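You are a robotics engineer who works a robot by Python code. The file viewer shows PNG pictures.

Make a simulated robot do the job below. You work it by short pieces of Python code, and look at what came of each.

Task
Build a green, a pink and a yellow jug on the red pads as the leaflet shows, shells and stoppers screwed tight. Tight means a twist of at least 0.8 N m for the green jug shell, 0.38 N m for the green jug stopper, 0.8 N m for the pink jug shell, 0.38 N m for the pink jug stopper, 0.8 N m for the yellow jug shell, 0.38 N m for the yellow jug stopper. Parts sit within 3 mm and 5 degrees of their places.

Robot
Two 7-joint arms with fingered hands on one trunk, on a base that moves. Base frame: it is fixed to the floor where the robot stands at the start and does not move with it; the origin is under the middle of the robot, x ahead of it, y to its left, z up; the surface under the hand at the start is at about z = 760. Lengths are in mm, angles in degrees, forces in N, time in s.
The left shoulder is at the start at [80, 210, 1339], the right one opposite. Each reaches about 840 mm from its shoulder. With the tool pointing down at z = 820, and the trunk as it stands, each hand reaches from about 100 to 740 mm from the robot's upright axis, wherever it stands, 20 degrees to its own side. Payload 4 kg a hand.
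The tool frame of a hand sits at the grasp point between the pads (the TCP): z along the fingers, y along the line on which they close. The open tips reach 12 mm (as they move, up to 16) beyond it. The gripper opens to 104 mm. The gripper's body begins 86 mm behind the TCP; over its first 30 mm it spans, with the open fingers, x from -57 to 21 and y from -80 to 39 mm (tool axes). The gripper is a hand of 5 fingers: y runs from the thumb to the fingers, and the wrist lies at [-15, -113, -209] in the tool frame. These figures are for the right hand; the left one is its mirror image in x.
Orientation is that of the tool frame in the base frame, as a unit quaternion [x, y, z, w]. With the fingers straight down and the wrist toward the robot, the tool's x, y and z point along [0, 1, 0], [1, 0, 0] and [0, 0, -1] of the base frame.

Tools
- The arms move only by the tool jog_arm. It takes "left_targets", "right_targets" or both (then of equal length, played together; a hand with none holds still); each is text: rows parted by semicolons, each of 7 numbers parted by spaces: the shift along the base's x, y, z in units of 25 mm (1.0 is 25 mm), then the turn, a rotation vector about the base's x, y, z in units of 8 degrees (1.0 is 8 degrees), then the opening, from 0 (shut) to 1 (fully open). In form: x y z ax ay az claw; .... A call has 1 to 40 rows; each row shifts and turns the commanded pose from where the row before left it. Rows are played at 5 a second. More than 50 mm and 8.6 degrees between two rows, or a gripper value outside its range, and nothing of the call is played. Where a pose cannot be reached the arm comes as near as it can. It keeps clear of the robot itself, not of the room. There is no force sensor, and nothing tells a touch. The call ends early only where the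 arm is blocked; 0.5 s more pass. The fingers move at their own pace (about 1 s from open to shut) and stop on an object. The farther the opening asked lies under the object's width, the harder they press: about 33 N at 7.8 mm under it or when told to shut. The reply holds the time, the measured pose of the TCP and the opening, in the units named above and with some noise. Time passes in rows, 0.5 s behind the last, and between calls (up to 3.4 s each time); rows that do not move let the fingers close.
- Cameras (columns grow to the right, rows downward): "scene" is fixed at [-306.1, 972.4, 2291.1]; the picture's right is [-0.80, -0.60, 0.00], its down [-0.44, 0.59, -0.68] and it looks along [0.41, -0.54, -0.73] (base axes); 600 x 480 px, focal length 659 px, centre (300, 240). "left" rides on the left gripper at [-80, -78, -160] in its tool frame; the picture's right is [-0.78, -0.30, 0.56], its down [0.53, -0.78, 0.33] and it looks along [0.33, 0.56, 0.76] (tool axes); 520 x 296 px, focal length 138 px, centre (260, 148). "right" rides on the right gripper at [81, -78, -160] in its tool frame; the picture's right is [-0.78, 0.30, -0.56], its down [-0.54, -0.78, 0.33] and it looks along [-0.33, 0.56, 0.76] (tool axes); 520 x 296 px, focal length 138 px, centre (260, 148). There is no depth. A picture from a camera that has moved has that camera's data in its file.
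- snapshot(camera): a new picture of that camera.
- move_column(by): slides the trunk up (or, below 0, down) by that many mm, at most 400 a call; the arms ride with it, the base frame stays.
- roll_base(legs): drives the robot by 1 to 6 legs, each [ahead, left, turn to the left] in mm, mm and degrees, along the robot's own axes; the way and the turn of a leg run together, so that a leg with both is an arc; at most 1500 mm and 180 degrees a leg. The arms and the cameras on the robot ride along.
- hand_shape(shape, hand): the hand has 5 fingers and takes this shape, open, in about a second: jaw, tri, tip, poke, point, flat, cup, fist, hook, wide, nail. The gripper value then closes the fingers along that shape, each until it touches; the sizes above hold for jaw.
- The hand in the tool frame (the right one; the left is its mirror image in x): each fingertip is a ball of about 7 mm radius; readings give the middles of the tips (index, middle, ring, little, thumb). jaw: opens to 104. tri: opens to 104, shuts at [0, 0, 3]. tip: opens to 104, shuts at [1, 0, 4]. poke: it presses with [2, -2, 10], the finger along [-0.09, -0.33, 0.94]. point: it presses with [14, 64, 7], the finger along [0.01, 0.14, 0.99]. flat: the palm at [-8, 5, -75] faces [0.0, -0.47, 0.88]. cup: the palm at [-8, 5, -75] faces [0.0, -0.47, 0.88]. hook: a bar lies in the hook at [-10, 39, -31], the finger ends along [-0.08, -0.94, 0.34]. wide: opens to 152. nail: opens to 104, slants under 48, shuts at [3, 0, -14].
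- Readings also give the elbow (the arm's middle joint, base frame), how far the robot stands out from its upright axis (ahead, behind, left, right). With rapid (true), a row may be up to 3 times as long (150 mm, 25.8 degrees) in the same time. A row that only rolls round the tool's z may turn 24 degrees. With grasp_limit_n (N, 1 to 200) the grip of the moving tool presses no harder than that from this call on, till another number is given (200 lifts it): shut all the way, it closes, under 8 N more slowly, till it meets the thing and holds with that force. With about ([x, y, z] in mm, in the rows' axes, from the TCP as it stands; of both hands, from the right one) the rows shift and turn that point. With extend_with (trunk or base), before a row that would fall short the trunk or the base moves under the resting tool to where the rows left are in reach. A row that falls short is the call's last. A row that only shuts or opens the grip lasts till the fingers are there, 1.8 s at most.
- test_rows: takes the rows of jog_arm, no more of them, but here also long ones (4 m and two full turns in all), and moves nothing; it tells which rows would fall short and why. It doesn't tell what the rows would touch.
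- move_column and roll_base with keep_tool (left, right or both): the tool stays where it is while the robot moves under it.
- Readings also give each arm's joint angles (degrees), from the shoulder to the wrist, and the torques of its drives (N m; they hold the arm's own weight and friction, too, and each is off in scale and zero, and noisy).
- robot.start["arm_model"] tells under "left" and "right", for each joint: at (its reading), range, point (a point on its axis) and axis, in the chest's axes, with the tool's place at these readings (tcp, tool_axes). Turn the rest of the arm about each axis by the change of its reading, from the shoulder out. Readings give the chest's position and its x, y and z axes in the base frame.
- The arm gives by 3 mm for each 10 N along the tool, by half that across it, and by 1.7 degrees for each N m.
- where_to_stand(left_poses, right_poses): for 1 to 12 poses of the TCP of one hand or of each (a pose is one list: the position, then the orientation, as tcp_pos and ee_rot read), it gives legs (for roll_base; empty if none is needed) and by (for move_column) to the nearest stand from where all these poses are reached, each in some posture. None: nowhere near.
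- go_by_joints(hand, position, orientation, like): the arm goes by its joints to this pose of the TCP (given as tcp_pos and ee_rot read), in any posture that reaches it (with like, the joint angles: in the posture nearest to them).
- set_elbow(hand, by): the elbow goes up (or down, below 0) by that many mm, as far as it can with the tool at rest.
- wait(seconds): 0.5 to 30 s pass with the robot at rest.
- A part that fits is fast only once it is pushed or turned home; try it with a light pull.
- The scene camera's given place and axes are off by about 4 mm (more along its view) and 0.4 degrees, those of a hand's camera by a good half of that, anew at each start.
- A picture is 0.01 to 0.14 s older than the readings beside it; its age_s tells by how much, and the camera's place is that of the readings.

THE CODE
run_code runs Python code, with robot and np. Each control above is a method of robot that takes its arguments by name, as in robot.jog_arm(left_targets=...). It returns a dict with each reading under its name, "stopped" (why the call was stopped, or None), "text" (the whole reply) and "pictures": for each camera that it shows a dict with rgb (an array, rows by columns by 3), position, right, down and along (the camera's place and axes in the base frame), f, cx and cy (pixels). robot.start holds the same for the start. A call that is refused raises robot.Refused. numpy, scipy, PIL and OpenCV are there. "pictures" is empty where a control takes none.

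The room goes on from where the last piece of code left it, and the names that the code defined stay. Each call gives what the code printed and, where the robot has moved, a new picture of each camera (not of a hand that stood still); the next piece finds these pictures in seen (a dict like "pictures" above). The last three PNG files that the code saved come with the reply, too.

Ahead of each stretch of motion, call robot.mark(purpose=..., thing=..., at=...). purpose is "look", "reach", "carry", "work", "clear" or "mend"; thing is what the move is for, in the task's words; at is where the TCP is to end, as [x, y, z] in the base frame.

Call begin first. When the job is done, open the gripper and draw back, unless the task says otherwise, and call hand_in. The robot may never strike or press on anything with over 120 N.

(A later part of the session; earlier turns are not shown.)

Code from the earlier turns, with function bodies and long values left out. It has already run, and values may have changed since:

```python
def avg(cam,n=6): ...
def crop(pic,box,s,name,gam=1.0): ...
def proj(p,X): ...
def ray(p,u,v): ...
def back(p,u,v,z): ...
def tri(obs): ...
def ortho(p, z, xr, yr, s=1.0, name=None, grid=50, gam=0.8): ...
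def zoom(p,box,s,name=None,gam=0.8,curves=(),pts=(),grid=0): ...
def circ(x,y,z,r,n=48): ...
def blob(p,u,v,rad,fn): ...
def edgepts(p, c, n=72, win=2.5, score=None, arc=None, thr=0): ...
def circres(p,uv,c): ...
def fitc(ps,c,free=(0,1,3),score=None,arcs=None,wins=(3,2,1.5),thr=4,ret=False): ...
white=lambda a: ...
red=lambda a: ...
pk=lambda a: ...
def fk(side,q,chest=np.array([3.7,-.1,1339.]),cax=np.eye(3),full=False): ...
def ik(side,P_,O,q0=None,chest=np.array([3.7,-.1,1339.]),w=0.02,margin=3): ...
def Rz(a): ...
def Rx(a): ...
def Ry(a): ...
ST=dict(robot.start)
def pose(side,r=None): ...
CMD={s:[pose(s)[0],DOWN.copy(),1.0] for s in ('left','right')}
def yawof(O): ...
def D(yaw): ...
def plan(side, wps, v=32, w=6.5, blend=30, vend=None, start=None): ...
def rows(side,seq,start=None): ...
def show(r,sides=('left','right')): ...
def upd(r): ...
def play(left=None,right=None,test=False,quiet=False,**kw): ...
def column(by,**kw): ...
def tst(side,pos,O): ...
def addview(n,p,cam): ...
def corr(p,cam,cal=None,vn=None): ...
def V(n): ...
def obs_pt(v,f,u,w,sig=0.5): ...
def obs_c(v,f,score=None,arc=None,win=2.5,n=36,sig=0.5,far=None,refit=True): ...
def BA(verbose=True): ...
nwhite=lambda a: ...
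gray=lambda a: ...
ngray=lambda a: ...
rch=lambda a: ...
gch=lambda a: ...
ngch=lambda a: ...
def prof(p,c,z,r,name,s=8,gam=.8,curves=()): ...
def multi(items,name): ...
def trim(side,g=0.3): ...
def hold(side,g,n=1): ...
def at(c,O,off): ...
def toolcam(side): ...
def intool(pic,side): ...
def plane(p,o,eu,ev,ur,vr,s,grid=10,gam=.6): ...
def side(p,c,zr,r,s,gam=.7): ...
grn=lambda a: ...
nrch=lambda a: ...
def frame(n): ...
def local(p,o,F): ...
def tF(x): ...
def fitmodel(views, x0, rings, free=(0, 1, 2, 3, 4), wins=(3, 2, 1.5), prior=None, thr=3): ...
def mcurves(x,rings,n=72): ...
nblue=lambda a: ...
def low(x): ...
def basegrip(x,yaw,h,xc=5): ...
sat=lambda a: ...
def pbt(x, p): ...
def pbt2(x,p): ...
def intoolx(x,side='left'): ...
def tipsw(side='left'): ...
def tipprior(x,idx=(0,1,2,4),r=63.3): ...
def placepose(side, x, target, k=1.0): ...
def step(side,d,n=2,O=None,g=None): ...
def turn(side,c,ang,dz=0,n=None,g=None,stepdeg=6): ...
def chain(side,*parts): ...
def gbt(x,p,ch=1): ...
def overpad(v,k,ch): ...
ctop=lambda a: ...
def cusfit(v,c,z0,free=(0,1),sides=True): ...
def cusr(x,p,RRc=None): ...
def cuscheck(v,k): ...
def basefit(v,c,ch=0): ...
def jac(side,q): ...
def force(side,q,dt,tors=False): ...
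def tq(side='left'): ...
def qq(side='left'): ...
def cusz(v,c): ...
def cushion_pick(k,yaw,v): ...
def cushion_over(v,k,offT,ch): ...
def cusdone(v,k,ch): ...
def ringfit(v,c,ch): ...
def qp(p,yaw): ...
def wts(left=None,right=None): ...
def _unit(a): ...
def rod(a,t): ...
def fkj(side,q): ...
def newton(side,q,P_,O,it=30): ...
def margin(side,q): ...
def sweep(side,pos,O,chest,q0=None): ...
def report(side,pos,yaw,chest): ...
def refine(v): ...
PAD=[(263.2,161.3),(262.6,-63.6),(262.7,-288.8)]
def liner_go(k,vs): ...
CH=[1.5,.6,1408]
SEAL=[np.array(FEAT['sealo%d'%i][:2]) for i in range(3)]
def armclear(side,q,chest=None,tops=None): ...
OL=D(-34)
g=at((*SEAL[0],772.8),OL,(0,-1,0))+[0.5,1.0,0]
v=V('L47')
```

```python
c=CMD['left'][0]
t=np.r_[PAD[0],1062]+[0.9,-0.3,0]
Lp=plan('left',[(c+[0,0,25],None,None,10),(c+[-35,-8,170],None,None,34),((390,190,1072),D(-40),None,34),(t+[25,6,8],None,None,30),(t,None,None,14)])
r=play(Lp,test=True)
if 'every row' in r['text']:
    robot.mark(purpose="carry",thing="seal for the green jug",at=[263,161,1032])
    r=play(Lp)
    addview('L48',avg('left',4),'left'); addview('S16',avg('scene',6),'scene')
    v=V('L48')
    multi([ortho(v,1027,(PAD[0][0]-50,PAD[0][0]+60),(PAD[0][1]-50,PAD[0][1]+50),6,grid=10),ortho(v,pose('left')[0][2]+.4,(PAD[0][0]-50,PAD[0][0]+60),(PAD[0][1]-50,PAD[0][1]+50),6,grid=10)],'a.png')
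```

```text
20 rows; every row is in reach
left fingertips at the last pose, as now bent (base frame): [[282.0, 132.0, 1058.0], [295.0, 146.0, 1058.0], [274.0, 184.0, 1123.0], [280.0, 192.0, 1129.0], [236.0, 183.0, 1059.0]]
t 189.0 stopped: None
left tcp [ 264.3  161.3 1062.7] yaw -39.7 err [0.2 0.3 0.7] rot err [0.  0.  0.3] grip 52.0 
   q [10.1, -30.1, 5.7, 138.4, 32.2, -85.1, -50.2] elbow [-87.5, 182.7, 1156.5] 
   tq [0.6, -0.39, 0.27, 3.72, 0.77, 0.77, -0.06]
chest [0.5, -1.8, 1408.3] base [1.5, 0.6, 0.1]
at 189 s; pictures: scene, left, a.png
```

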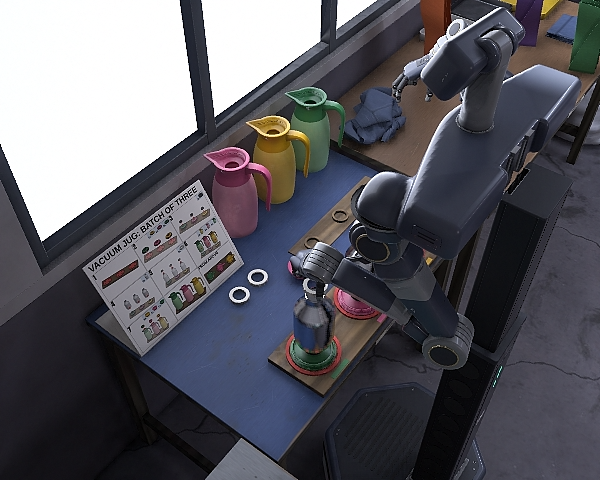

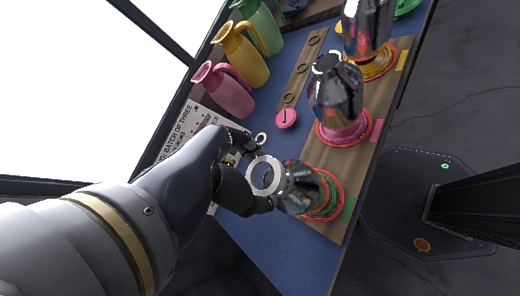

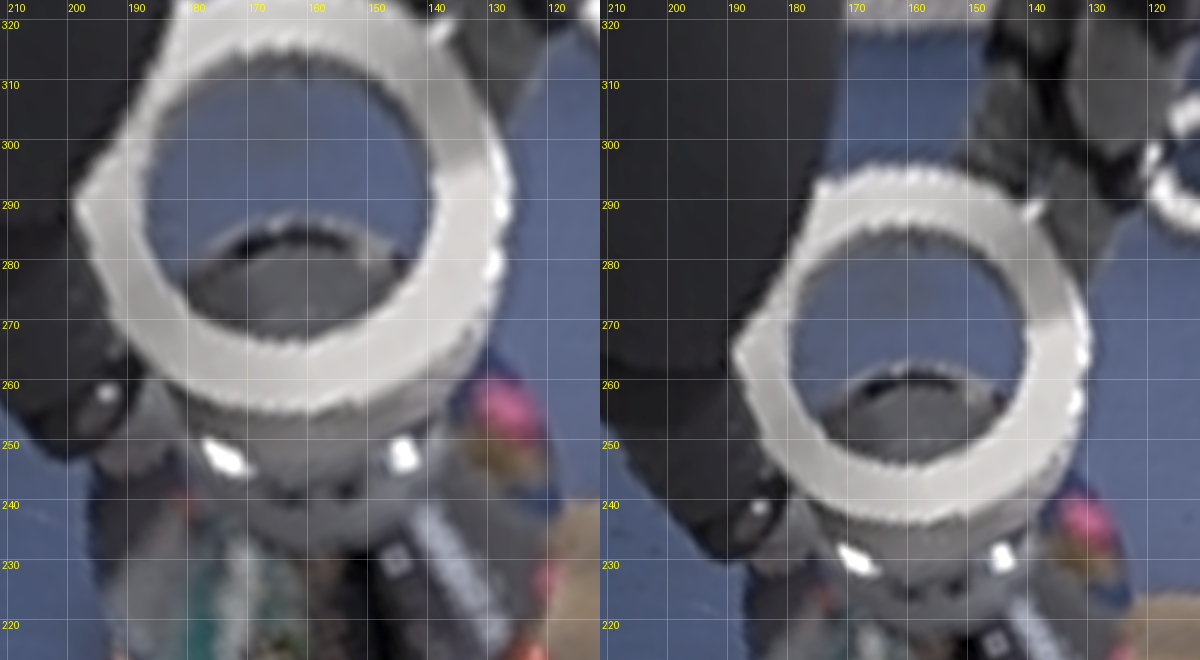

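```python
def sealfit(v,x0):
    p=V(v); 
    a=np.degrees(np.arctan2(x0[1]-p['position'][1],x0[0]-p['position'][0]))
    rings=[(0,30.1,white,(a-120,a-45)),(0,30.1,white,(a-20,a+25)),(0,30.1,white,(a+150,a+240)),(0,19.6,nwhite,(a+60,a+300))]
    x,info=fitmodel([p],x0,rings,free=(0,1,2))
    return x,info,rings
for v,x0 in (('L47',(553.2,228.6,772.3,0,0)),('L48',(266,160.3,1063,0,0))):
    x,info,rings=sealfit(v,x0); p=V(v)
    d=x[:3]-p['position']
    print(v,x,info,[d@p[k] for k in('right','down','along')], d)
obs_c('L48','pad0',rch,arc=(100,260),n=50); obs_c('L48','pad1',rch,arc=(60,290),n=50)
print(refine('L48'))
x,info,rings=sealfit('L48',(266,160.3,1063,0,0)); print(x,info)
v=V('L48')
multi([zoom(v,(235,145,325,225),8,curves=mcurves(x,rings[2:])+[circ(*PAD[0],1027,24,60)]),side(V('S16'),PAD[0],(960,1090),50,5)],'a.png')
```

```text
L47 [554.2 228.6 771.    0.    0. ] (192, 0.7) [np.float64(3.172562673467662), np.float64(38.34590651930553), np.float64(194.37933524299032)] [ 109.9   26.1 -162.8]
L48 [ 265.8  160.1 1062.6    0.     0. ] (188, 0.82) [np.float64(2.667797095766345), np.float64(38.425580503875985), np.float64(195.52081701250148)] [ 113.    14.8 -163.5]
[ 0.  -0.1  0.4  0.  -0.1 -0. ]
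[ 266.2  160.  1062.5    0.     0. ] (189, 0.83)
at 189 s; pictures: a.png
```

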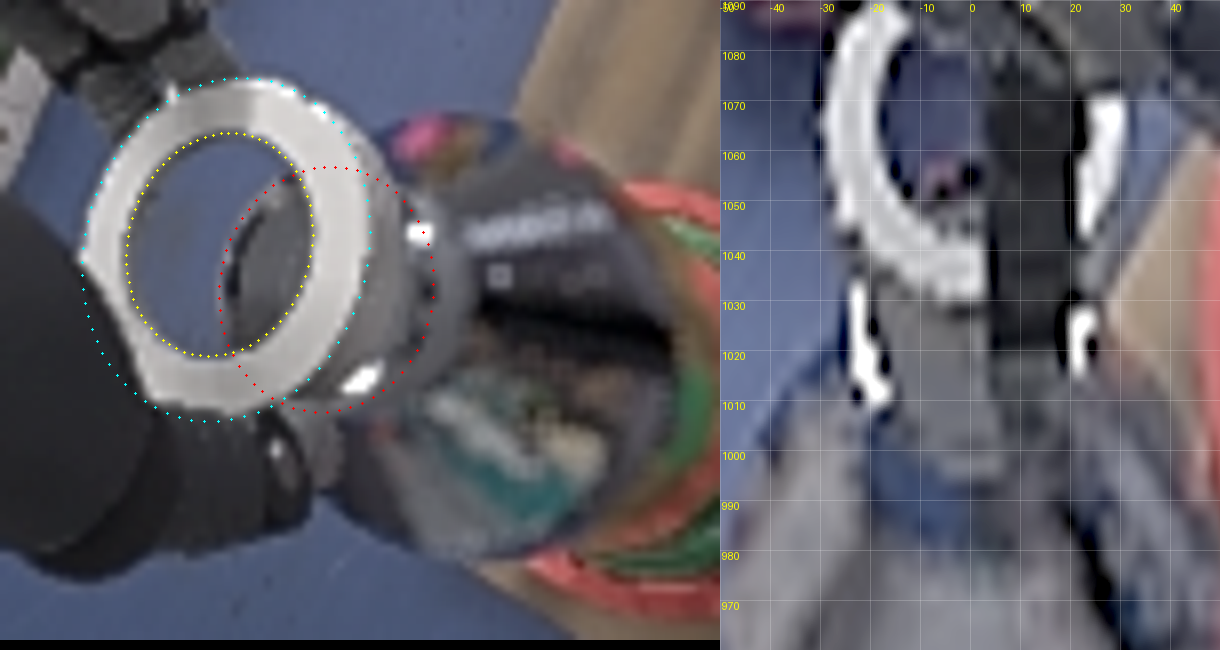

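```python
t0=tq('left')
r=play(chain('left',lambda:step('left',(-2.2,0.7,-18),3),lambda:step('left',(0,0,-14),5)))
print(force('left',qq('left'),tq('left')-t0))
addview('L49',avg('left',4),'left'); addview('S17',avg('scene',6),'scene')
x,info,rings=sealfit('L49',(264,160.3,1031,0,0)); print(x,info)
v=V('L49')
multi([zoom(v,(235,145,325,225),8),side(V('S17'),PAD[0],(960,1090),50,5)],'a.png')
```

```text
t 191.0 stopped: None
left tcp [ 262.5  159.2 1032.2] yaw -39.7 err [ 0.6 -2.5  2.2] rot err [-0.1 -0.2  0.3] grip 52.6 
   q [10.1, -33.9, 5.5, 133.4, 33.1, -77.4, -54.7] elbow [-99.6, 177.4, 1173.1] 
   tq [0.4, -1.49, 0.31, 3.35, 0.24, 0.23, -0.07]
chest [0.4, -1.9, 1408.3] base [1.5, 0.6, 0.1]
(array([ 2.8, -1.2,  0.4]), array([-0.3, -0.1, -0.4,  0.1, -0.1,  0. , -0. ]))
[ 257.3  160.5 1039.7    0.     0. ] (188, 1.24)
at 191 s; pictures: scene, left, a.png
```

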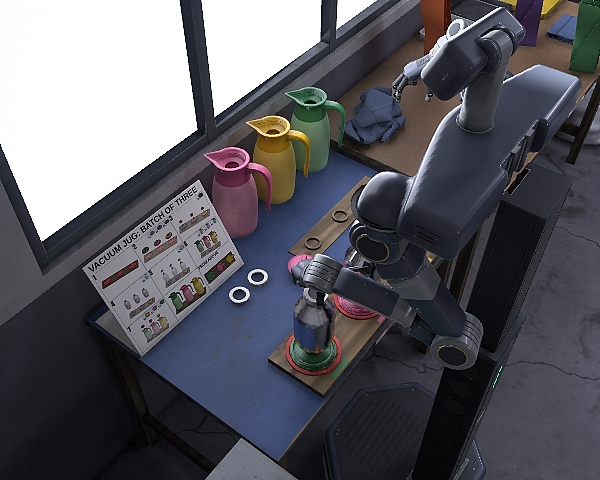

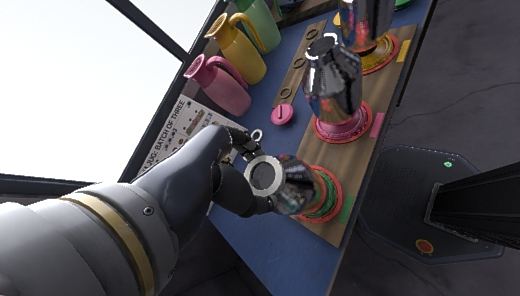

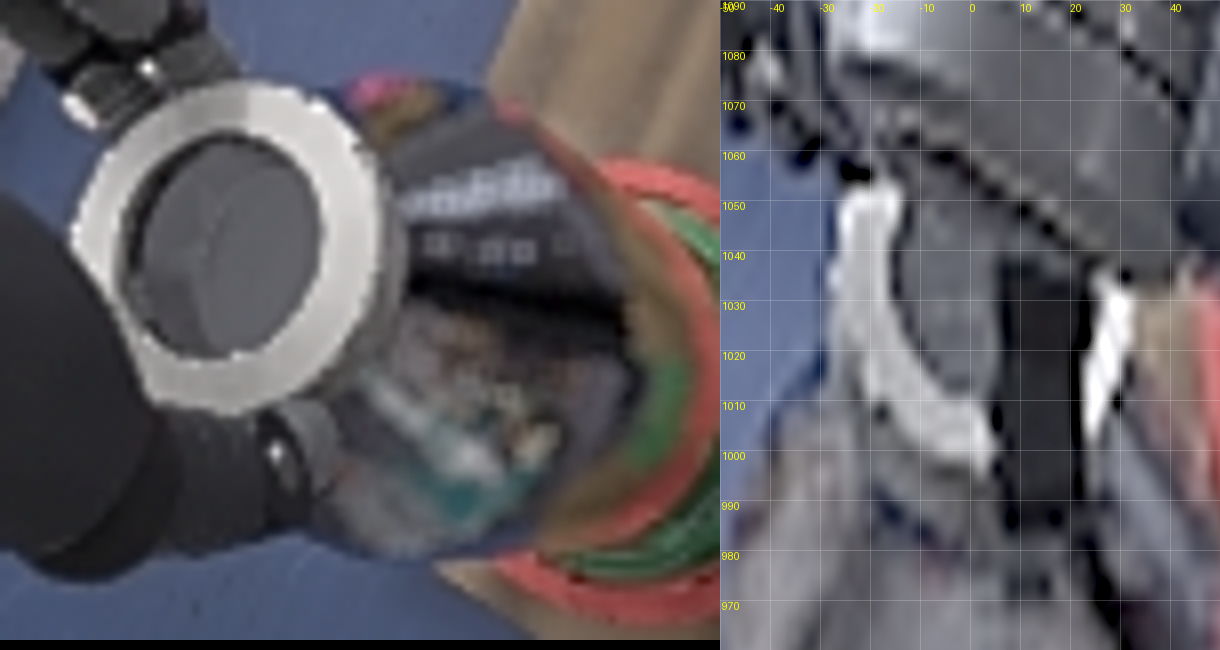

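```python
def sealfit2(v,x0,wins=(3,2,1.5)):
    p=V(v); 
    a=np.degrees(np.arctan2(x0[1]-p['position'][1],x0[0]-p['position'][0]))
    rings=[(0,29.9,white,(a-120,a+25)),(0,29.9,white,(a+140,a+240)),(0,19.6,nwhite,None)]
    x,info=fitmodel([p],x0,rings,free=(0,1,2,3,4),wins=wins)
    return x,info,rings
for v,x0 in (('L47',(553.2,228.6,772.3,0,0)),('L48',(266,160.3,1063,0,0)),('L49',(262,160,1035,0,-10))):
    x,info,rings=sealfit2(v,x0); print(v,x,info)
obs_c('L49','pad0',rch,arc=(100,260),n=50); obs_c('L49','pad1',rch,arc=(60,290),n=50); print(refine('L49'))
x,info,rings=sealfit2('L49',x); print(x,info, ST['left_fingertips'])
multi([zoom(V('L49'),(235,145,300,210),10,curves=mcurves(x,rings[1:])+[circ(*PAD[0],1027,24,60),circ(*PAD[0],1027,19.5,60)]),zoom(V('L49'),(235,145,300,210),10,gam=.6)],'a.png')
```

```text
L47 [553.6 228.5 771.9  -0.4   0. ] (144, 0.8)
L48 [ 263.9  159.7 1066.4    1.6    2. ] (141, 0.75)
L49 [ 260.6  160.2 1034.7    7.4   -3.5] (143, 0.71)
[ 0.  -0.   0.2  0.1  0.   0.1]
[ 260.8  160.  1034.4    7.5   -3.5] (143, 0.72) [[-8.9, 31.6, 4.2], [9.5, 32.2, 3.0], [25.4, -5.1, -64.7], [37.1, -5.9, -71.3], [0.8, -36.0, 3.5]]
at 191 s; pictures: a.png
```

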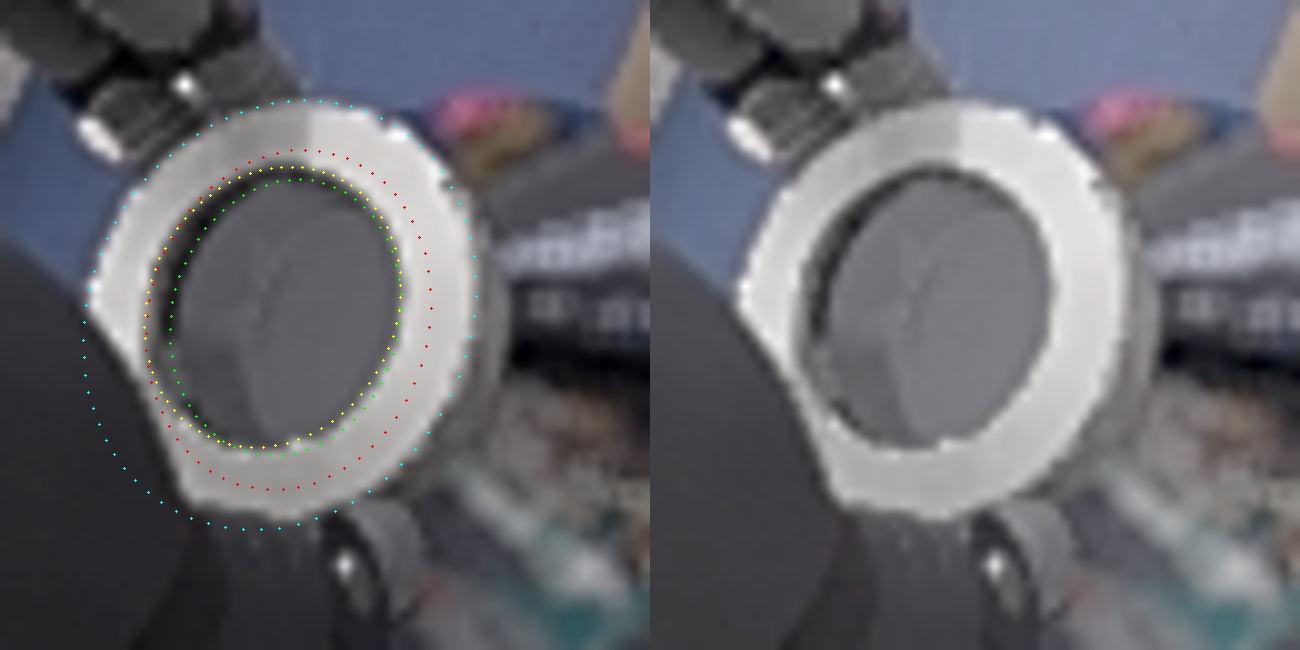

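```python
robot.mark(purpose="work",thing="seal for the green jug",at=[264,161,1029])
r=play(chain('left',lambda:step('left',(1.8,1.8,0),2),lambda:step('left',(0,0,-3),2)))
print(force('left',qq('left'),tq('left')-t0))
addview('L50',avg('left',4),'left')
obs_c('L50','pad0',rch,arc=(100,260),n=50); obs_c('L50','pad1',rch,arc=(60,290),n=50); print(refine('L50'))
x,info,rings=sealfit2('L50',(262.5,161,1032,4,-2)); print(x,info, ST['left_fingertips'])
multi([zoom(V('L50'),(235,145,300,210),10,curves=mcurves(x,rings[1:])),zoom(V('L50'),(235,145,300,210),10,gam=.6)],'a.png')
```

```text
t 192.1 stopped: None
left tcp [ 264.1  161.6 1028.6] yaw -39.7 err [ 0.4 -1.9  1.6] rot err [0.  0.  0.3] grip 52.6 
   q [10.1, -33.4, 5.7, 132.6, 33.2, -77.4, -55.0] elbow [-100.2, 174.7, 1167.4] 
   tq [0.66, -1.44, 0.8, 3.35, 0.56, 0.65, -0.18]
chest [0.1, -2.0, 1408.3] base [1.5, 0.6, 0.1]
(array([ 0.8, -1.1,  0.9]), array([-0.1, -0.7,  0.1,  0. ,  0.1,  0. , -0.1]))
[-0.1 -0.1  0.4  0.  -0.  -0. ]
[ 263.2  161.2 1030.9    1.6    1.7] (140, 0.83) [[-8.9, 31.6, 4.2], [9.9, 32.9, 3.2], [24.2, -4.0, -64.7], [37.1, -5.9, -71.3], [0.8, -36.0, 3.5]]
at 192 s; pictures: scene, left, a.png
```

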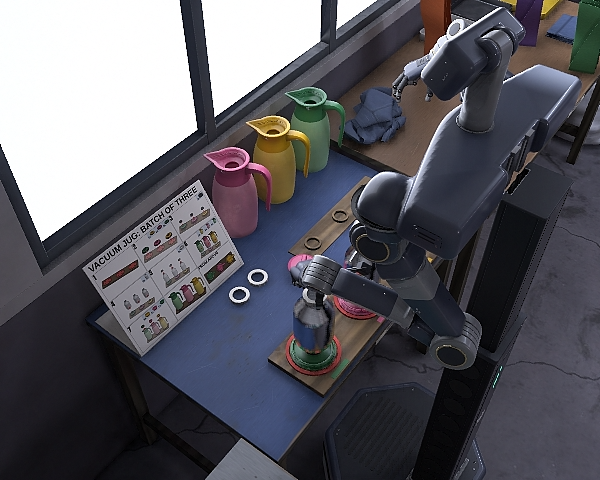

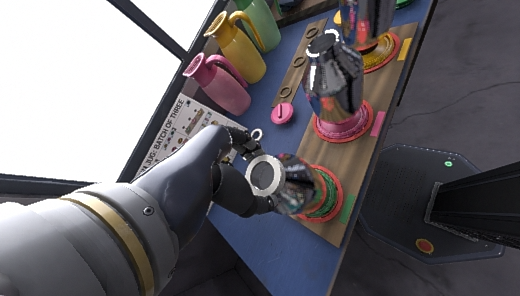

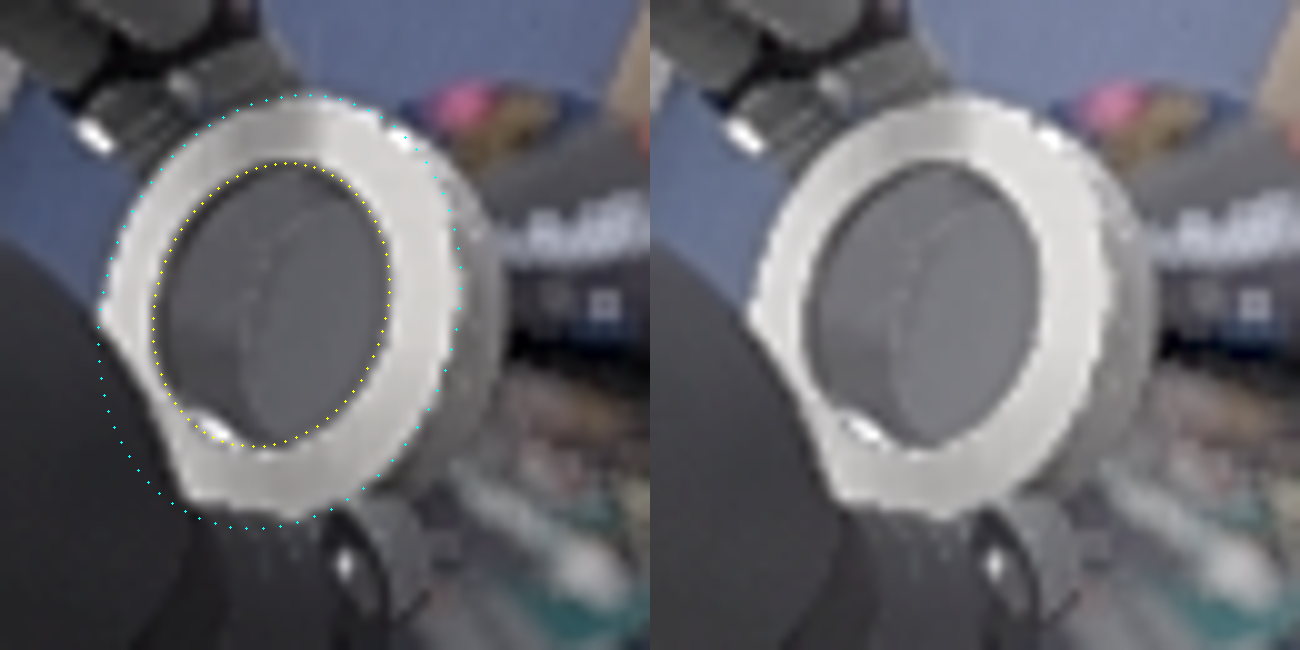

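```python
r=play(step('left',(0,0,-5),3))
print(force('left',qq('left'),tq('left')-t0))
addview('L51',avg('left',4),'left')
obs_c('L51','pad0',rch,arc=(100,260),n=50); obs_c('L51','pad1',rch,arc=(60,290),n=50); print(refine('L51'))
x,info,rings=sealfit2('L51',(263,161,1030,1,1)); print(x,info, ST['left_fingertips'])
multi([zoom(V('L51'),(235,145,300,210),10,curves=mcurves(x,rings[1:])),zoom(V('L51'),(235,145,300,210),10,gam=.6)],'a.png')
```

```text
t 192.9 stopped: None
left tcp [ 264.7  161.  1027.7] yaw -39.7 err [ 1.  -2.5  5.7] rot err [-0.  -0.3  0.3] grip 52.7 
   q [10.0, -33.4, 5.8, 132.2, 33.5, -76.9, -55.3] elbow [-100.2, 174.7, 1167.4] 
   tq [0.8, -2.96, 1.32, 1.29, -0.3, 0.2, -0.34]
chest [-0.1, -3.7, 1408.9] base [1.5, 0.6, 0.1]
(array([ 1.7, -2.4,  6.8]), array([-0.2, -0.9, -0.1,  0.1,  0.2,  0. , -0.2]))
[ 0.  -0.2  0.5  0.  -0.1 -0. ]
[ 264.6  161.6 1030.3    0.4    1.6] (142, 0.8) [[-8.9, 31.6, 4.2], [9.9, 32.9, 3.2], [24.2, -4.0, -64.7], [37.1, -5.9, -71.3], [0.8, -36.0, 3.5]]
at 193 s; pictures: scene, a.png
```

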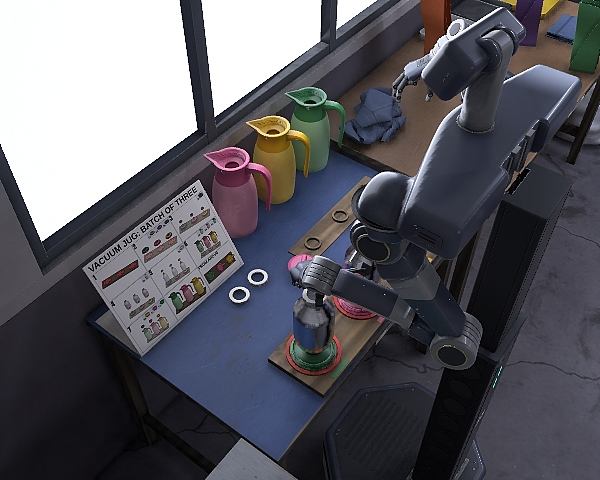

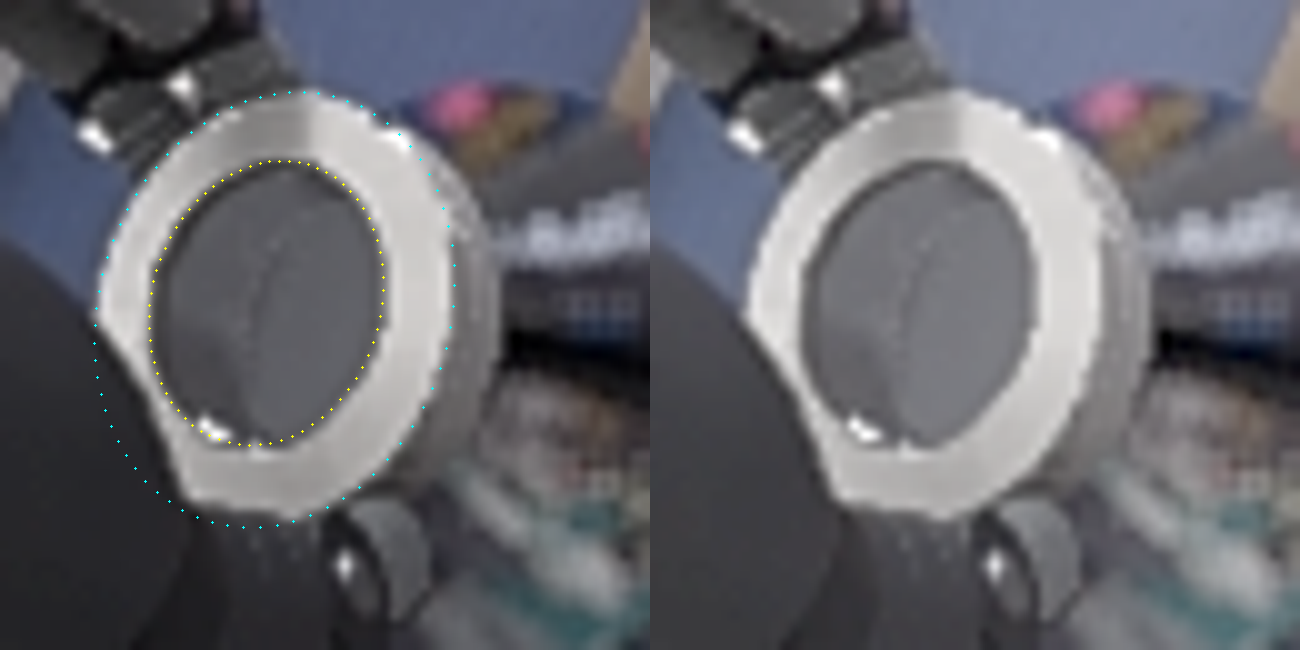

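```python
robot.mark(purpose="clear",thing="seal for the green jug",at=[264,161,1070])
r=play(chain('left',lambda:step('left',(0,0,5),1),lambda:hold('left',0.76,1)),quiet=True)
def seal_go(i,yaw=-40):
    O=D(yaw); c=CMD['left'][0]
    g=at((*SEAL[i],772.8),O,(0,-1,0))+[0.3,0.8,0]
    mid=np.r_[(c[:2]*0.55+g[:2]*0.45),1075]
    u=_unit(np.r_[(g-c)[:2],0])
    return plan('left',[(c+[0,0,38],None,None,16),(mid,None,None,34),(g-u*35+[0,0,160],O,None,34),(g+[0,0,30],None,None,30),(g,None,None,11)])
Lp=seal_go(1)
r=play(Lp,test=True)
if 'every row' in r['text']:
    robot.mark(purpose="reach",thing="seal for the pink jug",at=[552,130,772])
    r=play(Lp); print(tipsw('left'), armclear('left',qq('left')))
    addview('L52',avg('left',4),'left'); addview('S18',avg('scene',6),'scene')
    v=V('L52')
    print(fitc(v,(*SEAL[1],772.3,30.1),free=(0,1),score=white,arcs=[(-130,60)]))
    multi([ortho(v,772.3,(SEAL[1][0]-50,SEAL[1][0]+50),(SEAL[1][1]-50,SEAL[1][1]+50),6,grid=10),side(V('S18'),PAD[0],(960,1090),50,5)],'a.png')
```

```text
21 rows; every row is in reach
left fingertips at the last pose, as now bent (base frame): [[582.0, 93.0, 769.0], [594.0, 106.0, 769.0], [563.0, 153.0, 829.0], [570.0, 162.0, 837.0], [516.0, 160.0, 770.0]]
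t 199.1 stopped: None
left tcp [551.9 128.1 772.2] yaw -39.7 err [-1.3 -2.3 -0.6] rot err [-0.   0.1  0.3] grip 79.3 
   q [0.2, 30.9, 1.0, 23.7, 44.9, -33.2, -74.7] elbow [217.6, 210.7, 1138.4] 
   tq [0.48, 9.02, 0.74, 3.73, 0.53, 0.29, -0.05]
chest [4.0, -1.8, 1408.4] base [1.5, 0.6, 0.1]
[[581.1  91.5 768.6]
 [593.6 105.5 769.6]
 [562.5 151.4 827. ]
 [569.  161.8 833.4]
 [515.1 159.  769.5]] [(76, 115), (256, 268), (475, 481)]
(array([552.1, 129.7, 772.3,  30.1]), (60, 0.19))
at 199 s; pictures: scene, left, a.png
```

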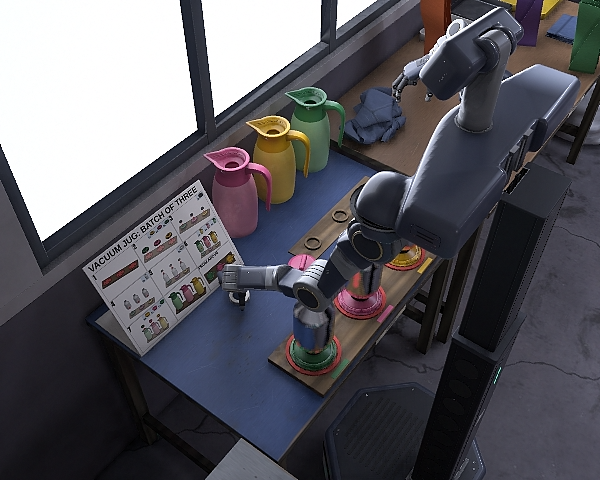

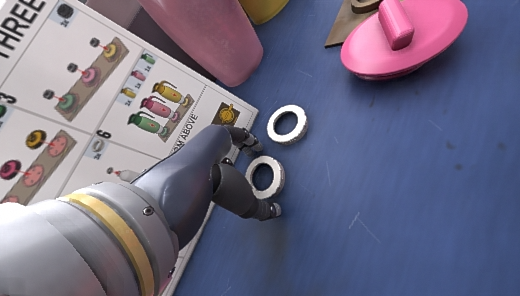

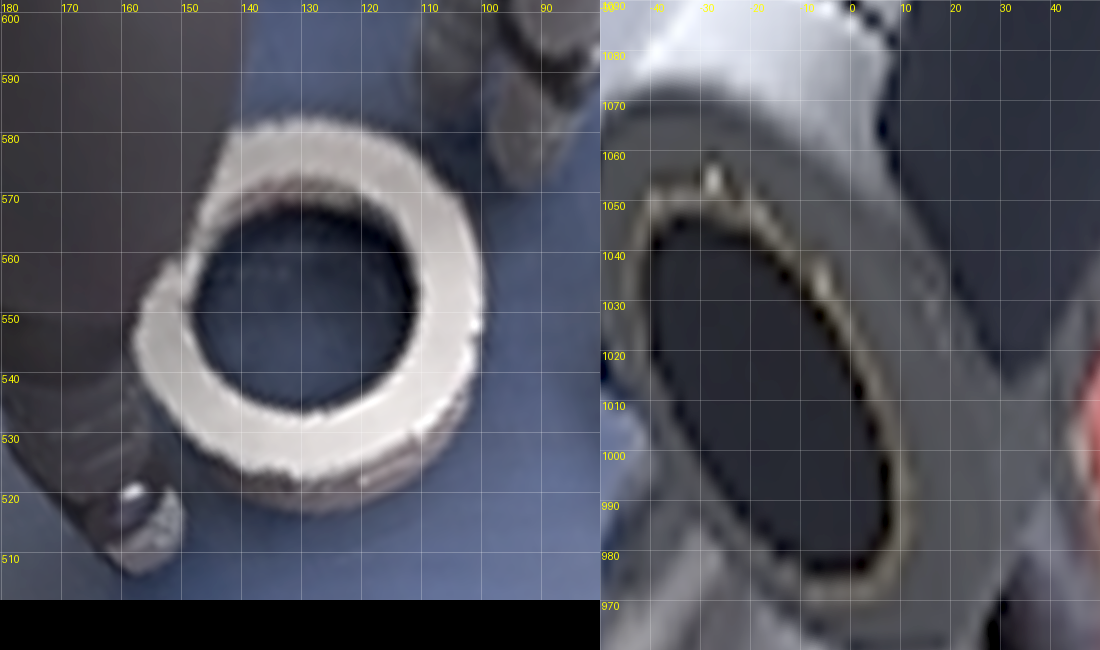

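```python
def seal_carry(i,k,vs,yaw=-40):
    r=play(hold('left',0.35),grasp_limit_n=10,quiet=True); print('grip',r['left_grip_width'])
    if not 49<r['left_grip_width']<56: return None
    c=CMD['left'][0]; t=np.r_[PAD[k],1048]+[0.3,1.0,0]; u=_unit(np.r_[(t-c)[:2],0])
    Lp=plan('left',[(c+[0,0,25],None,None,10),(c+u*35+[0,0,170],None,None,34),(np.r_[(c+u*170)[:2],1074],D(yaw),None,34),(t-u*25+[0,0,22],None,None,32),(t,None,None,12)])
    r=play(Lp,test=True)
    if 'every row' not in r['text']: return None
    robot.mark(purpose="carry",thing="seal for the %s jug"%('green','pink','yellow')[k],at=[*PAD[k],1030])
    r=play(Lp)
    addview(vs,avg('left',4),'left')
    obs_c(vs,'pad%d'%k,rch,arc=(100,260),n=50)
    if k==1: obs_c(vs,'pad2',rch,arc=(60,290),n=50)
    print(refine(vs))
    P_=pose('left')[0]
    x,info,rings=sealfit2(vs,(*P_[:2],P_[2]+1,0,0)); print(x,info); print(sealfit(vs,(*P_[:2],P_[2]+1,0,0))[0])
    v=V(vs)
    multi([ortho(v,1027,(PAD[k][0]-40,PAD[k][0]+50),(PAD[k][1]-40,PAD[k][1]+40),7,grid=10),zoom(v,(235,145,315,220),8,curves=[circ(*PAD[k],1027,24,60)])],'a.png')
    return tq('left')
t0=seal_carry(1,1,'L53')
```

```text
grip 51.8
22 rows; every row is in reach
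left fingertips at the last pose, as now bent (base frame): [[281.0, -91.0, 1044.0], [293.0, -78.0, 1044.0], [273.0, -40.0, 1108.0], [279.0, -31.0, 1114.0], [235.0, -40.0, 1045.0]]
t 205.2 stopped: None
left tcp [ 261.8  -63.8 1046.5] yaw -40.2 err [-1.1 -1.2 -1.5] rot err [ 0.1  0.  -0.2] grip 50.8 
   q [-29.7, -6.2, -29.4, 120.6, -14.0, -79.6, 15.9] elbow [41.0, 244.1, 1112.8] 
   tq [0.48, 2.44, 0.48, 3.74, 0.0, 1.22, -0.11]
chest [2.7, -3.0, 1409.8] base [1.5, 0.6, 0.1]
[-0.5  0.1  0.8  0.  -0.1  0.1]
[ 264.   -62.4 1049.4    1.5    2.3] (142, 0.79)
[ 267.   -62.2 1044.6    0.     0. ]
at 205 s; pictures: scene, left, a.png
```

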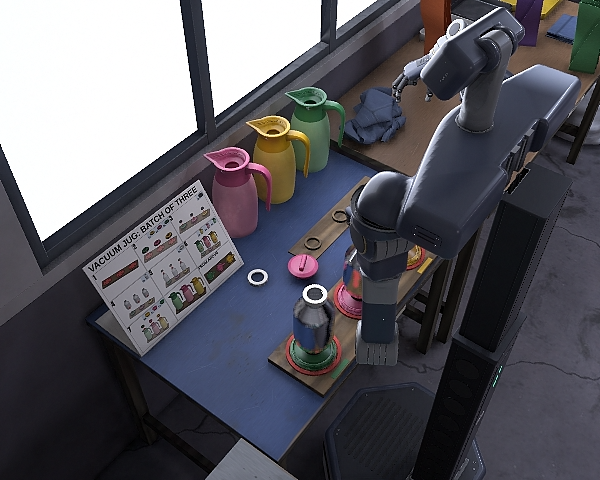

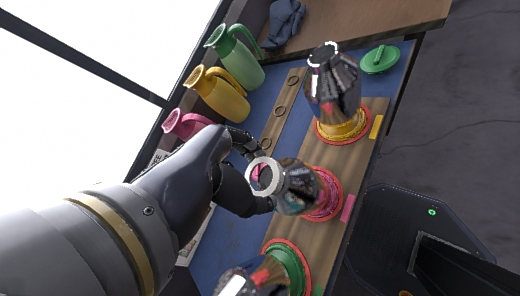

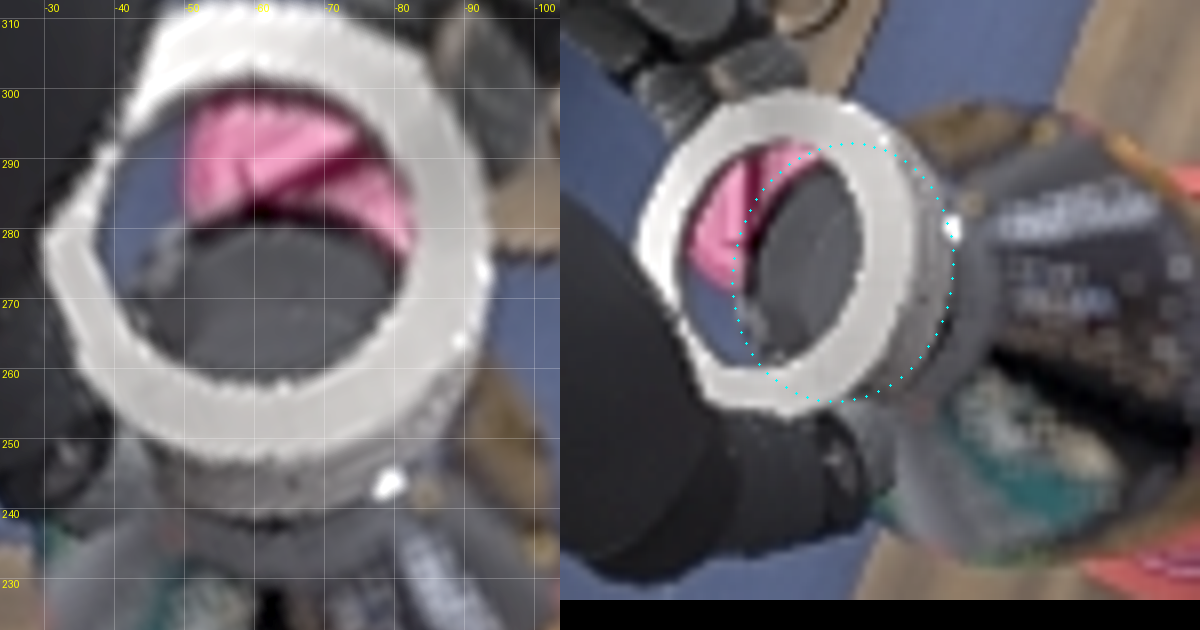

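```python
def seal_look(vs,k):
    print(force('left',qq('left'),tq('left')-t0)[0])
    addview(vs,avg('left',4),'left')
    obs_c(vs,'pad%d'%k,rch,arc=(100,260),n=50)
    if k==1: obs_c(vs,'pad2',rch,arc=(60,290),n=50)
    refine(vs); P_=pose('left')[0]
    x,info,rings=sealfit2(vs,(P_[0]+1,P_[1]+1,P_[2]+2,1,1)); print(x,info)
    multi([zoom(V(vs),(235,145,300,210),10,curves=mcurves(x,rings[1:])),zoom(V(vs),(235,145,300,210),10,gam=.6)],'a.png')
r=play(chain('left',lambda:step('left',(-2,0,-6),2),lambda:step('left',(0,0,-12),5)))
seal_look('L54',1)
```

```text
t 207.2 stopped: None
left tcp [ 260.7  -63.6 1029.7] yaw -40.2 err [-0.2 -1.  -0.3] rot err [ 0.1  0.  -0.2] grip 50.9 
   q [-29.6, -8.6, -28.9, 118.5, -14.6, -75.3, 15.8] elbow [30.3, 249.7, 1114.3] 
   tq [0.35, 2.32, -0.02, 3.78, -0.17, 1.19, -0.04]
chest [2.6, -2.9, 1409.8] base [1.5, 0.6, 0.1]
[ 0.2  0.1 -0.2]
[ 261.7  -62.1 1032.4    0.3    2.9] (139, 0.68)
at 207 s; pictures: scene, left, a.png
```

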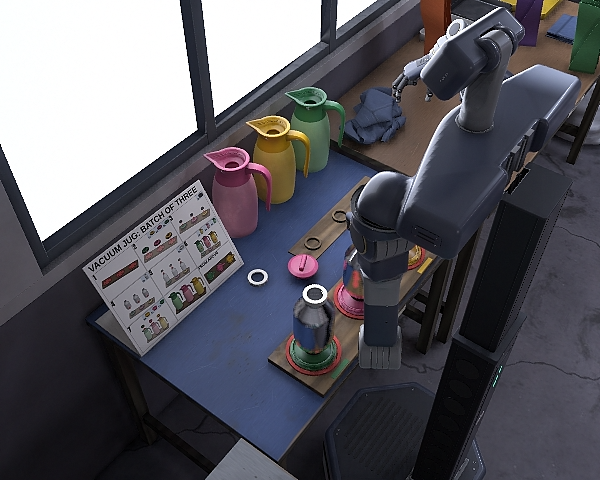

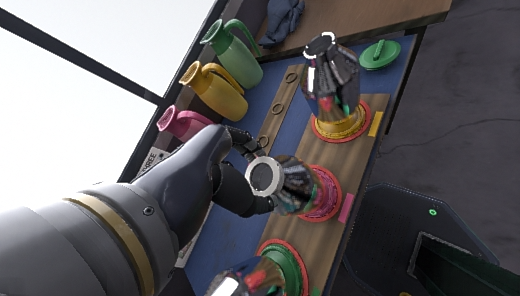

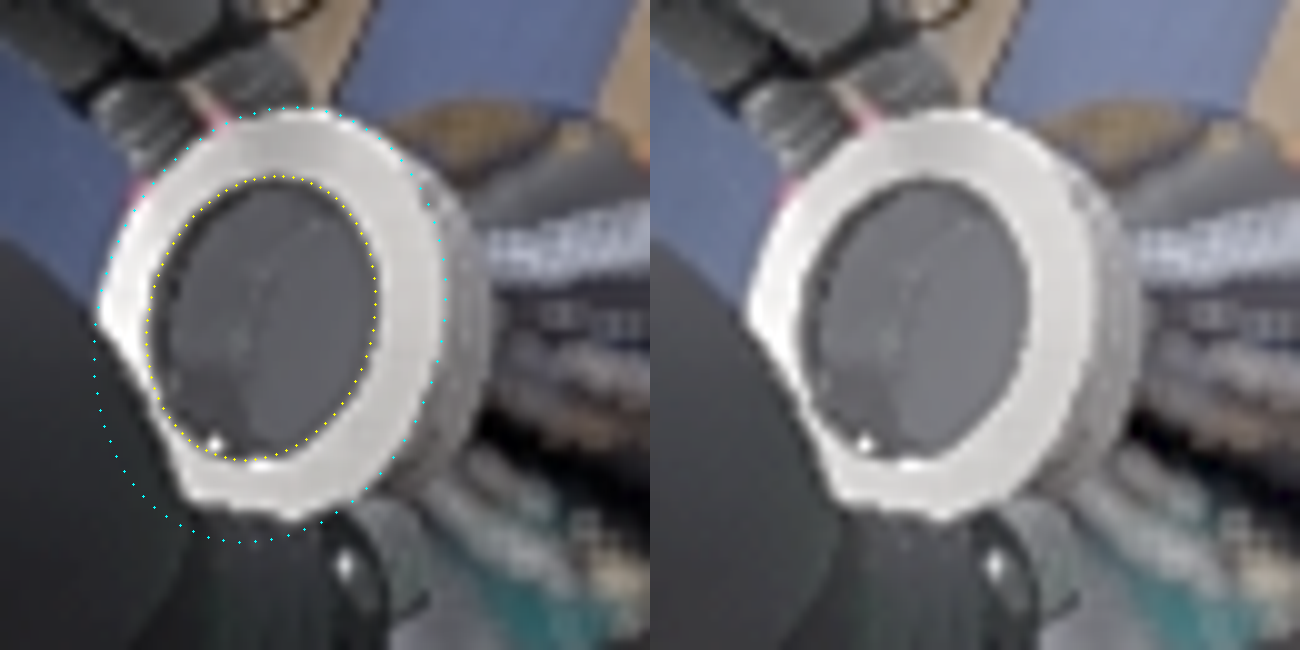

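```python
robot.mark(purpose="work",thing="seal for the pink jug",at=[261,-63,1027])
r=play(step('left',(0,0,-7),3))
seal_look('L55',1)
```

```text
t 208.3 stopped: None
left tcp [ 260.6  -65.2 1027.7] yaw -40.2 err [-0.3 -2.6  4.7] rot err [-0.2 -0.1 -0.2] grip 51.5 
   q [-29.5, -9.2, -28.6, 118.2, -14.6, -74.0, 15.6] elbow [29.3, 251.4, 1115.8] 
   tq [0.42, 0.86, 0.45, 1.46, -0.04, -0.11, -0.21]
chest [1.2, -2.4, 1408.7] base [1.5, 0.6, 0.1]
[ 1.6 -2.6  4.9]
[ 262.4  -62.1 1031.     1.3    1.6] (140, 0.72)
at 208 s; pictures: scene, a.png
```

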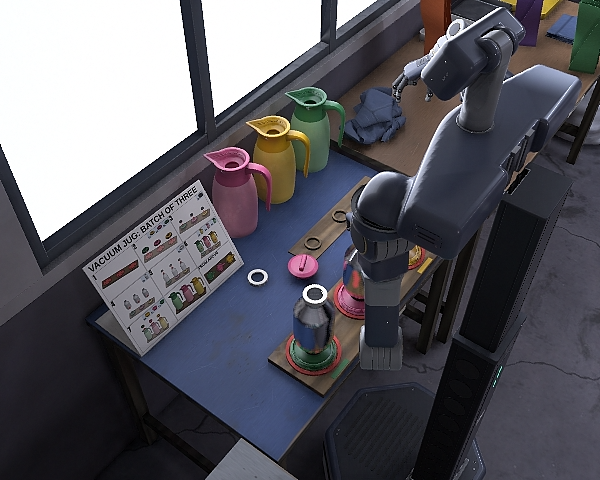

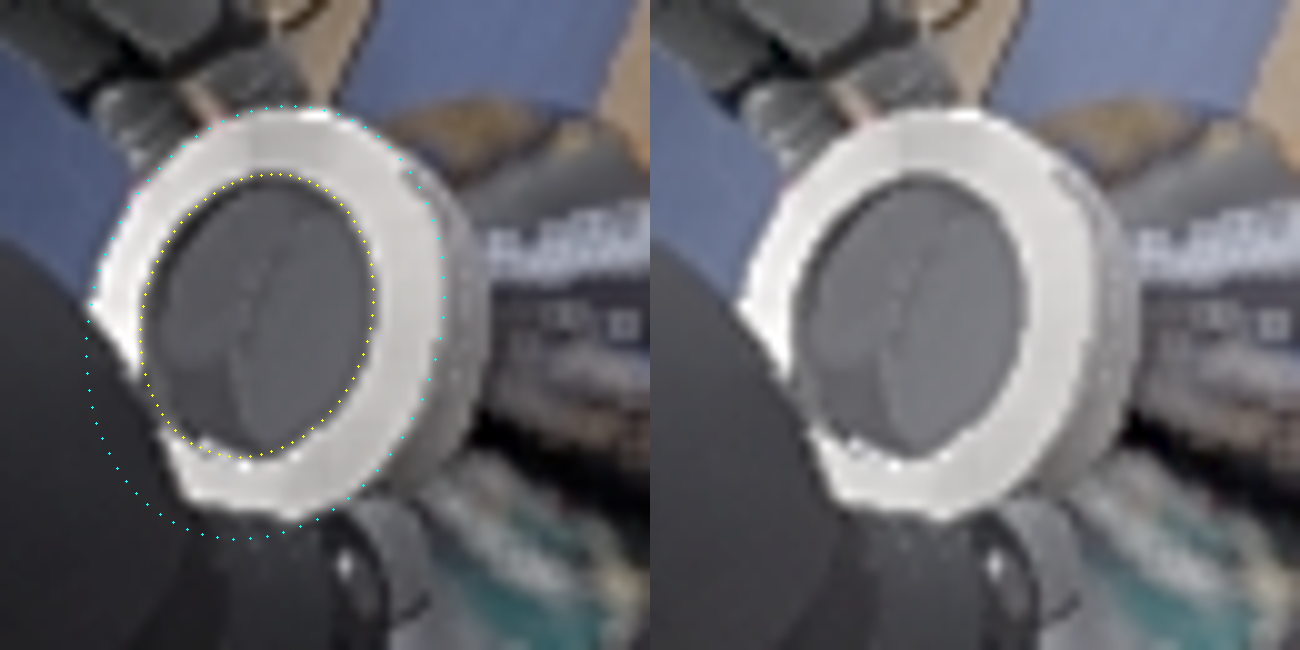

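```python
robot.mark(purpose="clear",thing="seal for the pink jug",at=[261,-64,1070])
r=play(chain('left',lambda:step('left',(0,0,5),1),lambda:hold('left',0.76,1)),quiet=True)
SEAL[2]=SEAL[2]+[0.5,0.8]
Lp=seal_go(2)
r=play(Lp,test=True)
if 'every row' in r['text']:
    robot.mark(purpose="reach",thing="seal for the yellow jug",at=[552,46,772])
    r=play(Lp); print(tipsw('left'), armclear('left',qq('left')))
    addview('L56',avg('left',4),'left'); addview('S19',avg('scene',6),'scene')
    v=V('L56')
    print(fitc(v,(*SEAL[2],772.3,30.1),free=(0,1),score=white,arcs=[(-130,60)]))
    multi([ortho(v,772.3,(SEAL[2][0]-50,SEAL[2][0]+50),(SEAL[2][1]-50,SEAL[2][1]+50),6,grid=10)],'a.png')
```

```text
22 rows; every row is in reach
left fingertips at the last pose, as now bent (base frame): [[583.0, 10.0, 769.0], [593.0, 23.0, 769.0], [564.0, 70.0, 830.0], [571.0, 80.0, 836.0], [516.0, 77.0, 770.0]]
t 215.5 stopped: None
left tcp [552.3  45.6 772.4] yaw -40.2 err [-1.5 -1.7 -0.4] rot err [ 0.1  0.  -0.2] grip 81.7 
   q [-9.7, 33.9, -6.8, 18.9, 46.8, -24.6, -62.1] elbow [229.4, 189.3, 1147.5] 
   tq [0.59, 9.35, 0.55, 3.51, 0.33, 0.34, -0.04]
chest [4.3, -2.3, 1408.8] base [1.5, 0.6, 0.1]
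[[581.6   9.7 768.5]
 [593.9  22.5 768.4]
 [563.6  69.2 828.6]
 [570.2  78.8 834.9]
 [515.7  76.5 769.1]] [(74, 118), (212, 249), (424, 459)]
(array([552.9,  45.9, 772.3,  30.1]), (61, 0.18))
at 215 s; pictures: scene, left, a.png
```

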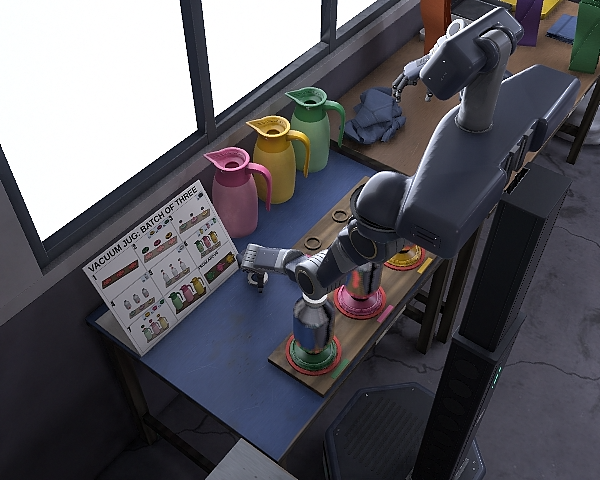

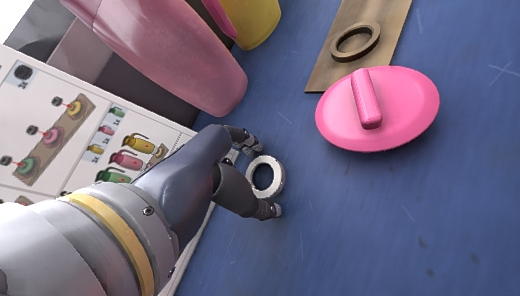

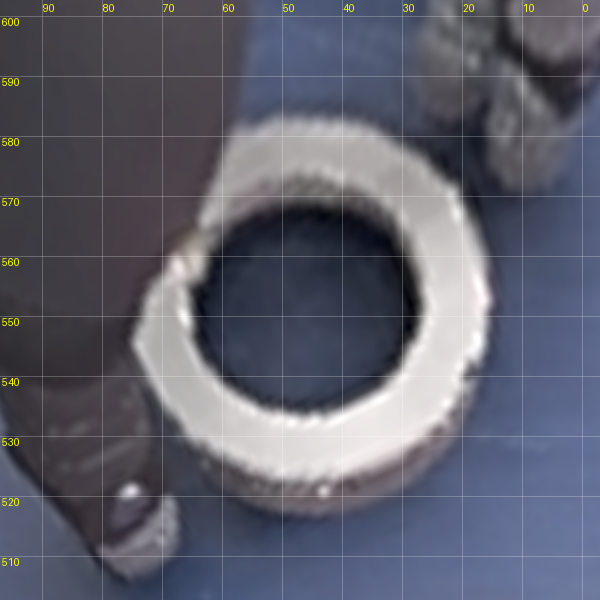

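```python
t0=seal_carry(2,2,'L57',yaw=-45)
```

```text
grip 53.1
25 rows; every row is in reach
left fingertips at the last pose, as now bent (base frame): [[278.0, -318.0, 1044.0], [291.0, -305.0, 1044.0], [275.0, -266.0, 1106.0], [282.0, -258.0, 1112.0], [236.0, -263.0, 1045.0]]
t 222.2 stopped: None
left tcp [ 261.7 -289.4 1048.5] yaw -45.2 err [-1.3 -1.6  0.5] rot err [-0.1 -0.  -0.2] grip 50.9 
   q [-55.9, 34.7, -29.4, 76.8, -6.7, -78.2, 39.5] elbow [177.7, 84.4, 1152.1] 
   tq [0.48, 9.72, 1.8, 3.55, -0.51, 1.07, -0.08]
chest [2.7, -3.9, 1408.4] base [1.5, 0.6, 0.1]
[-0.1 -0.3  0.4  0.1 -0.  -0. ]
[ 261.9 -286.5 1051.2    0.1    2.4] (141, 0.83)
[ 265.1 -286.7 1046.1    0.     0. ]
at 222 s; pictures: scene, left, a.png
```

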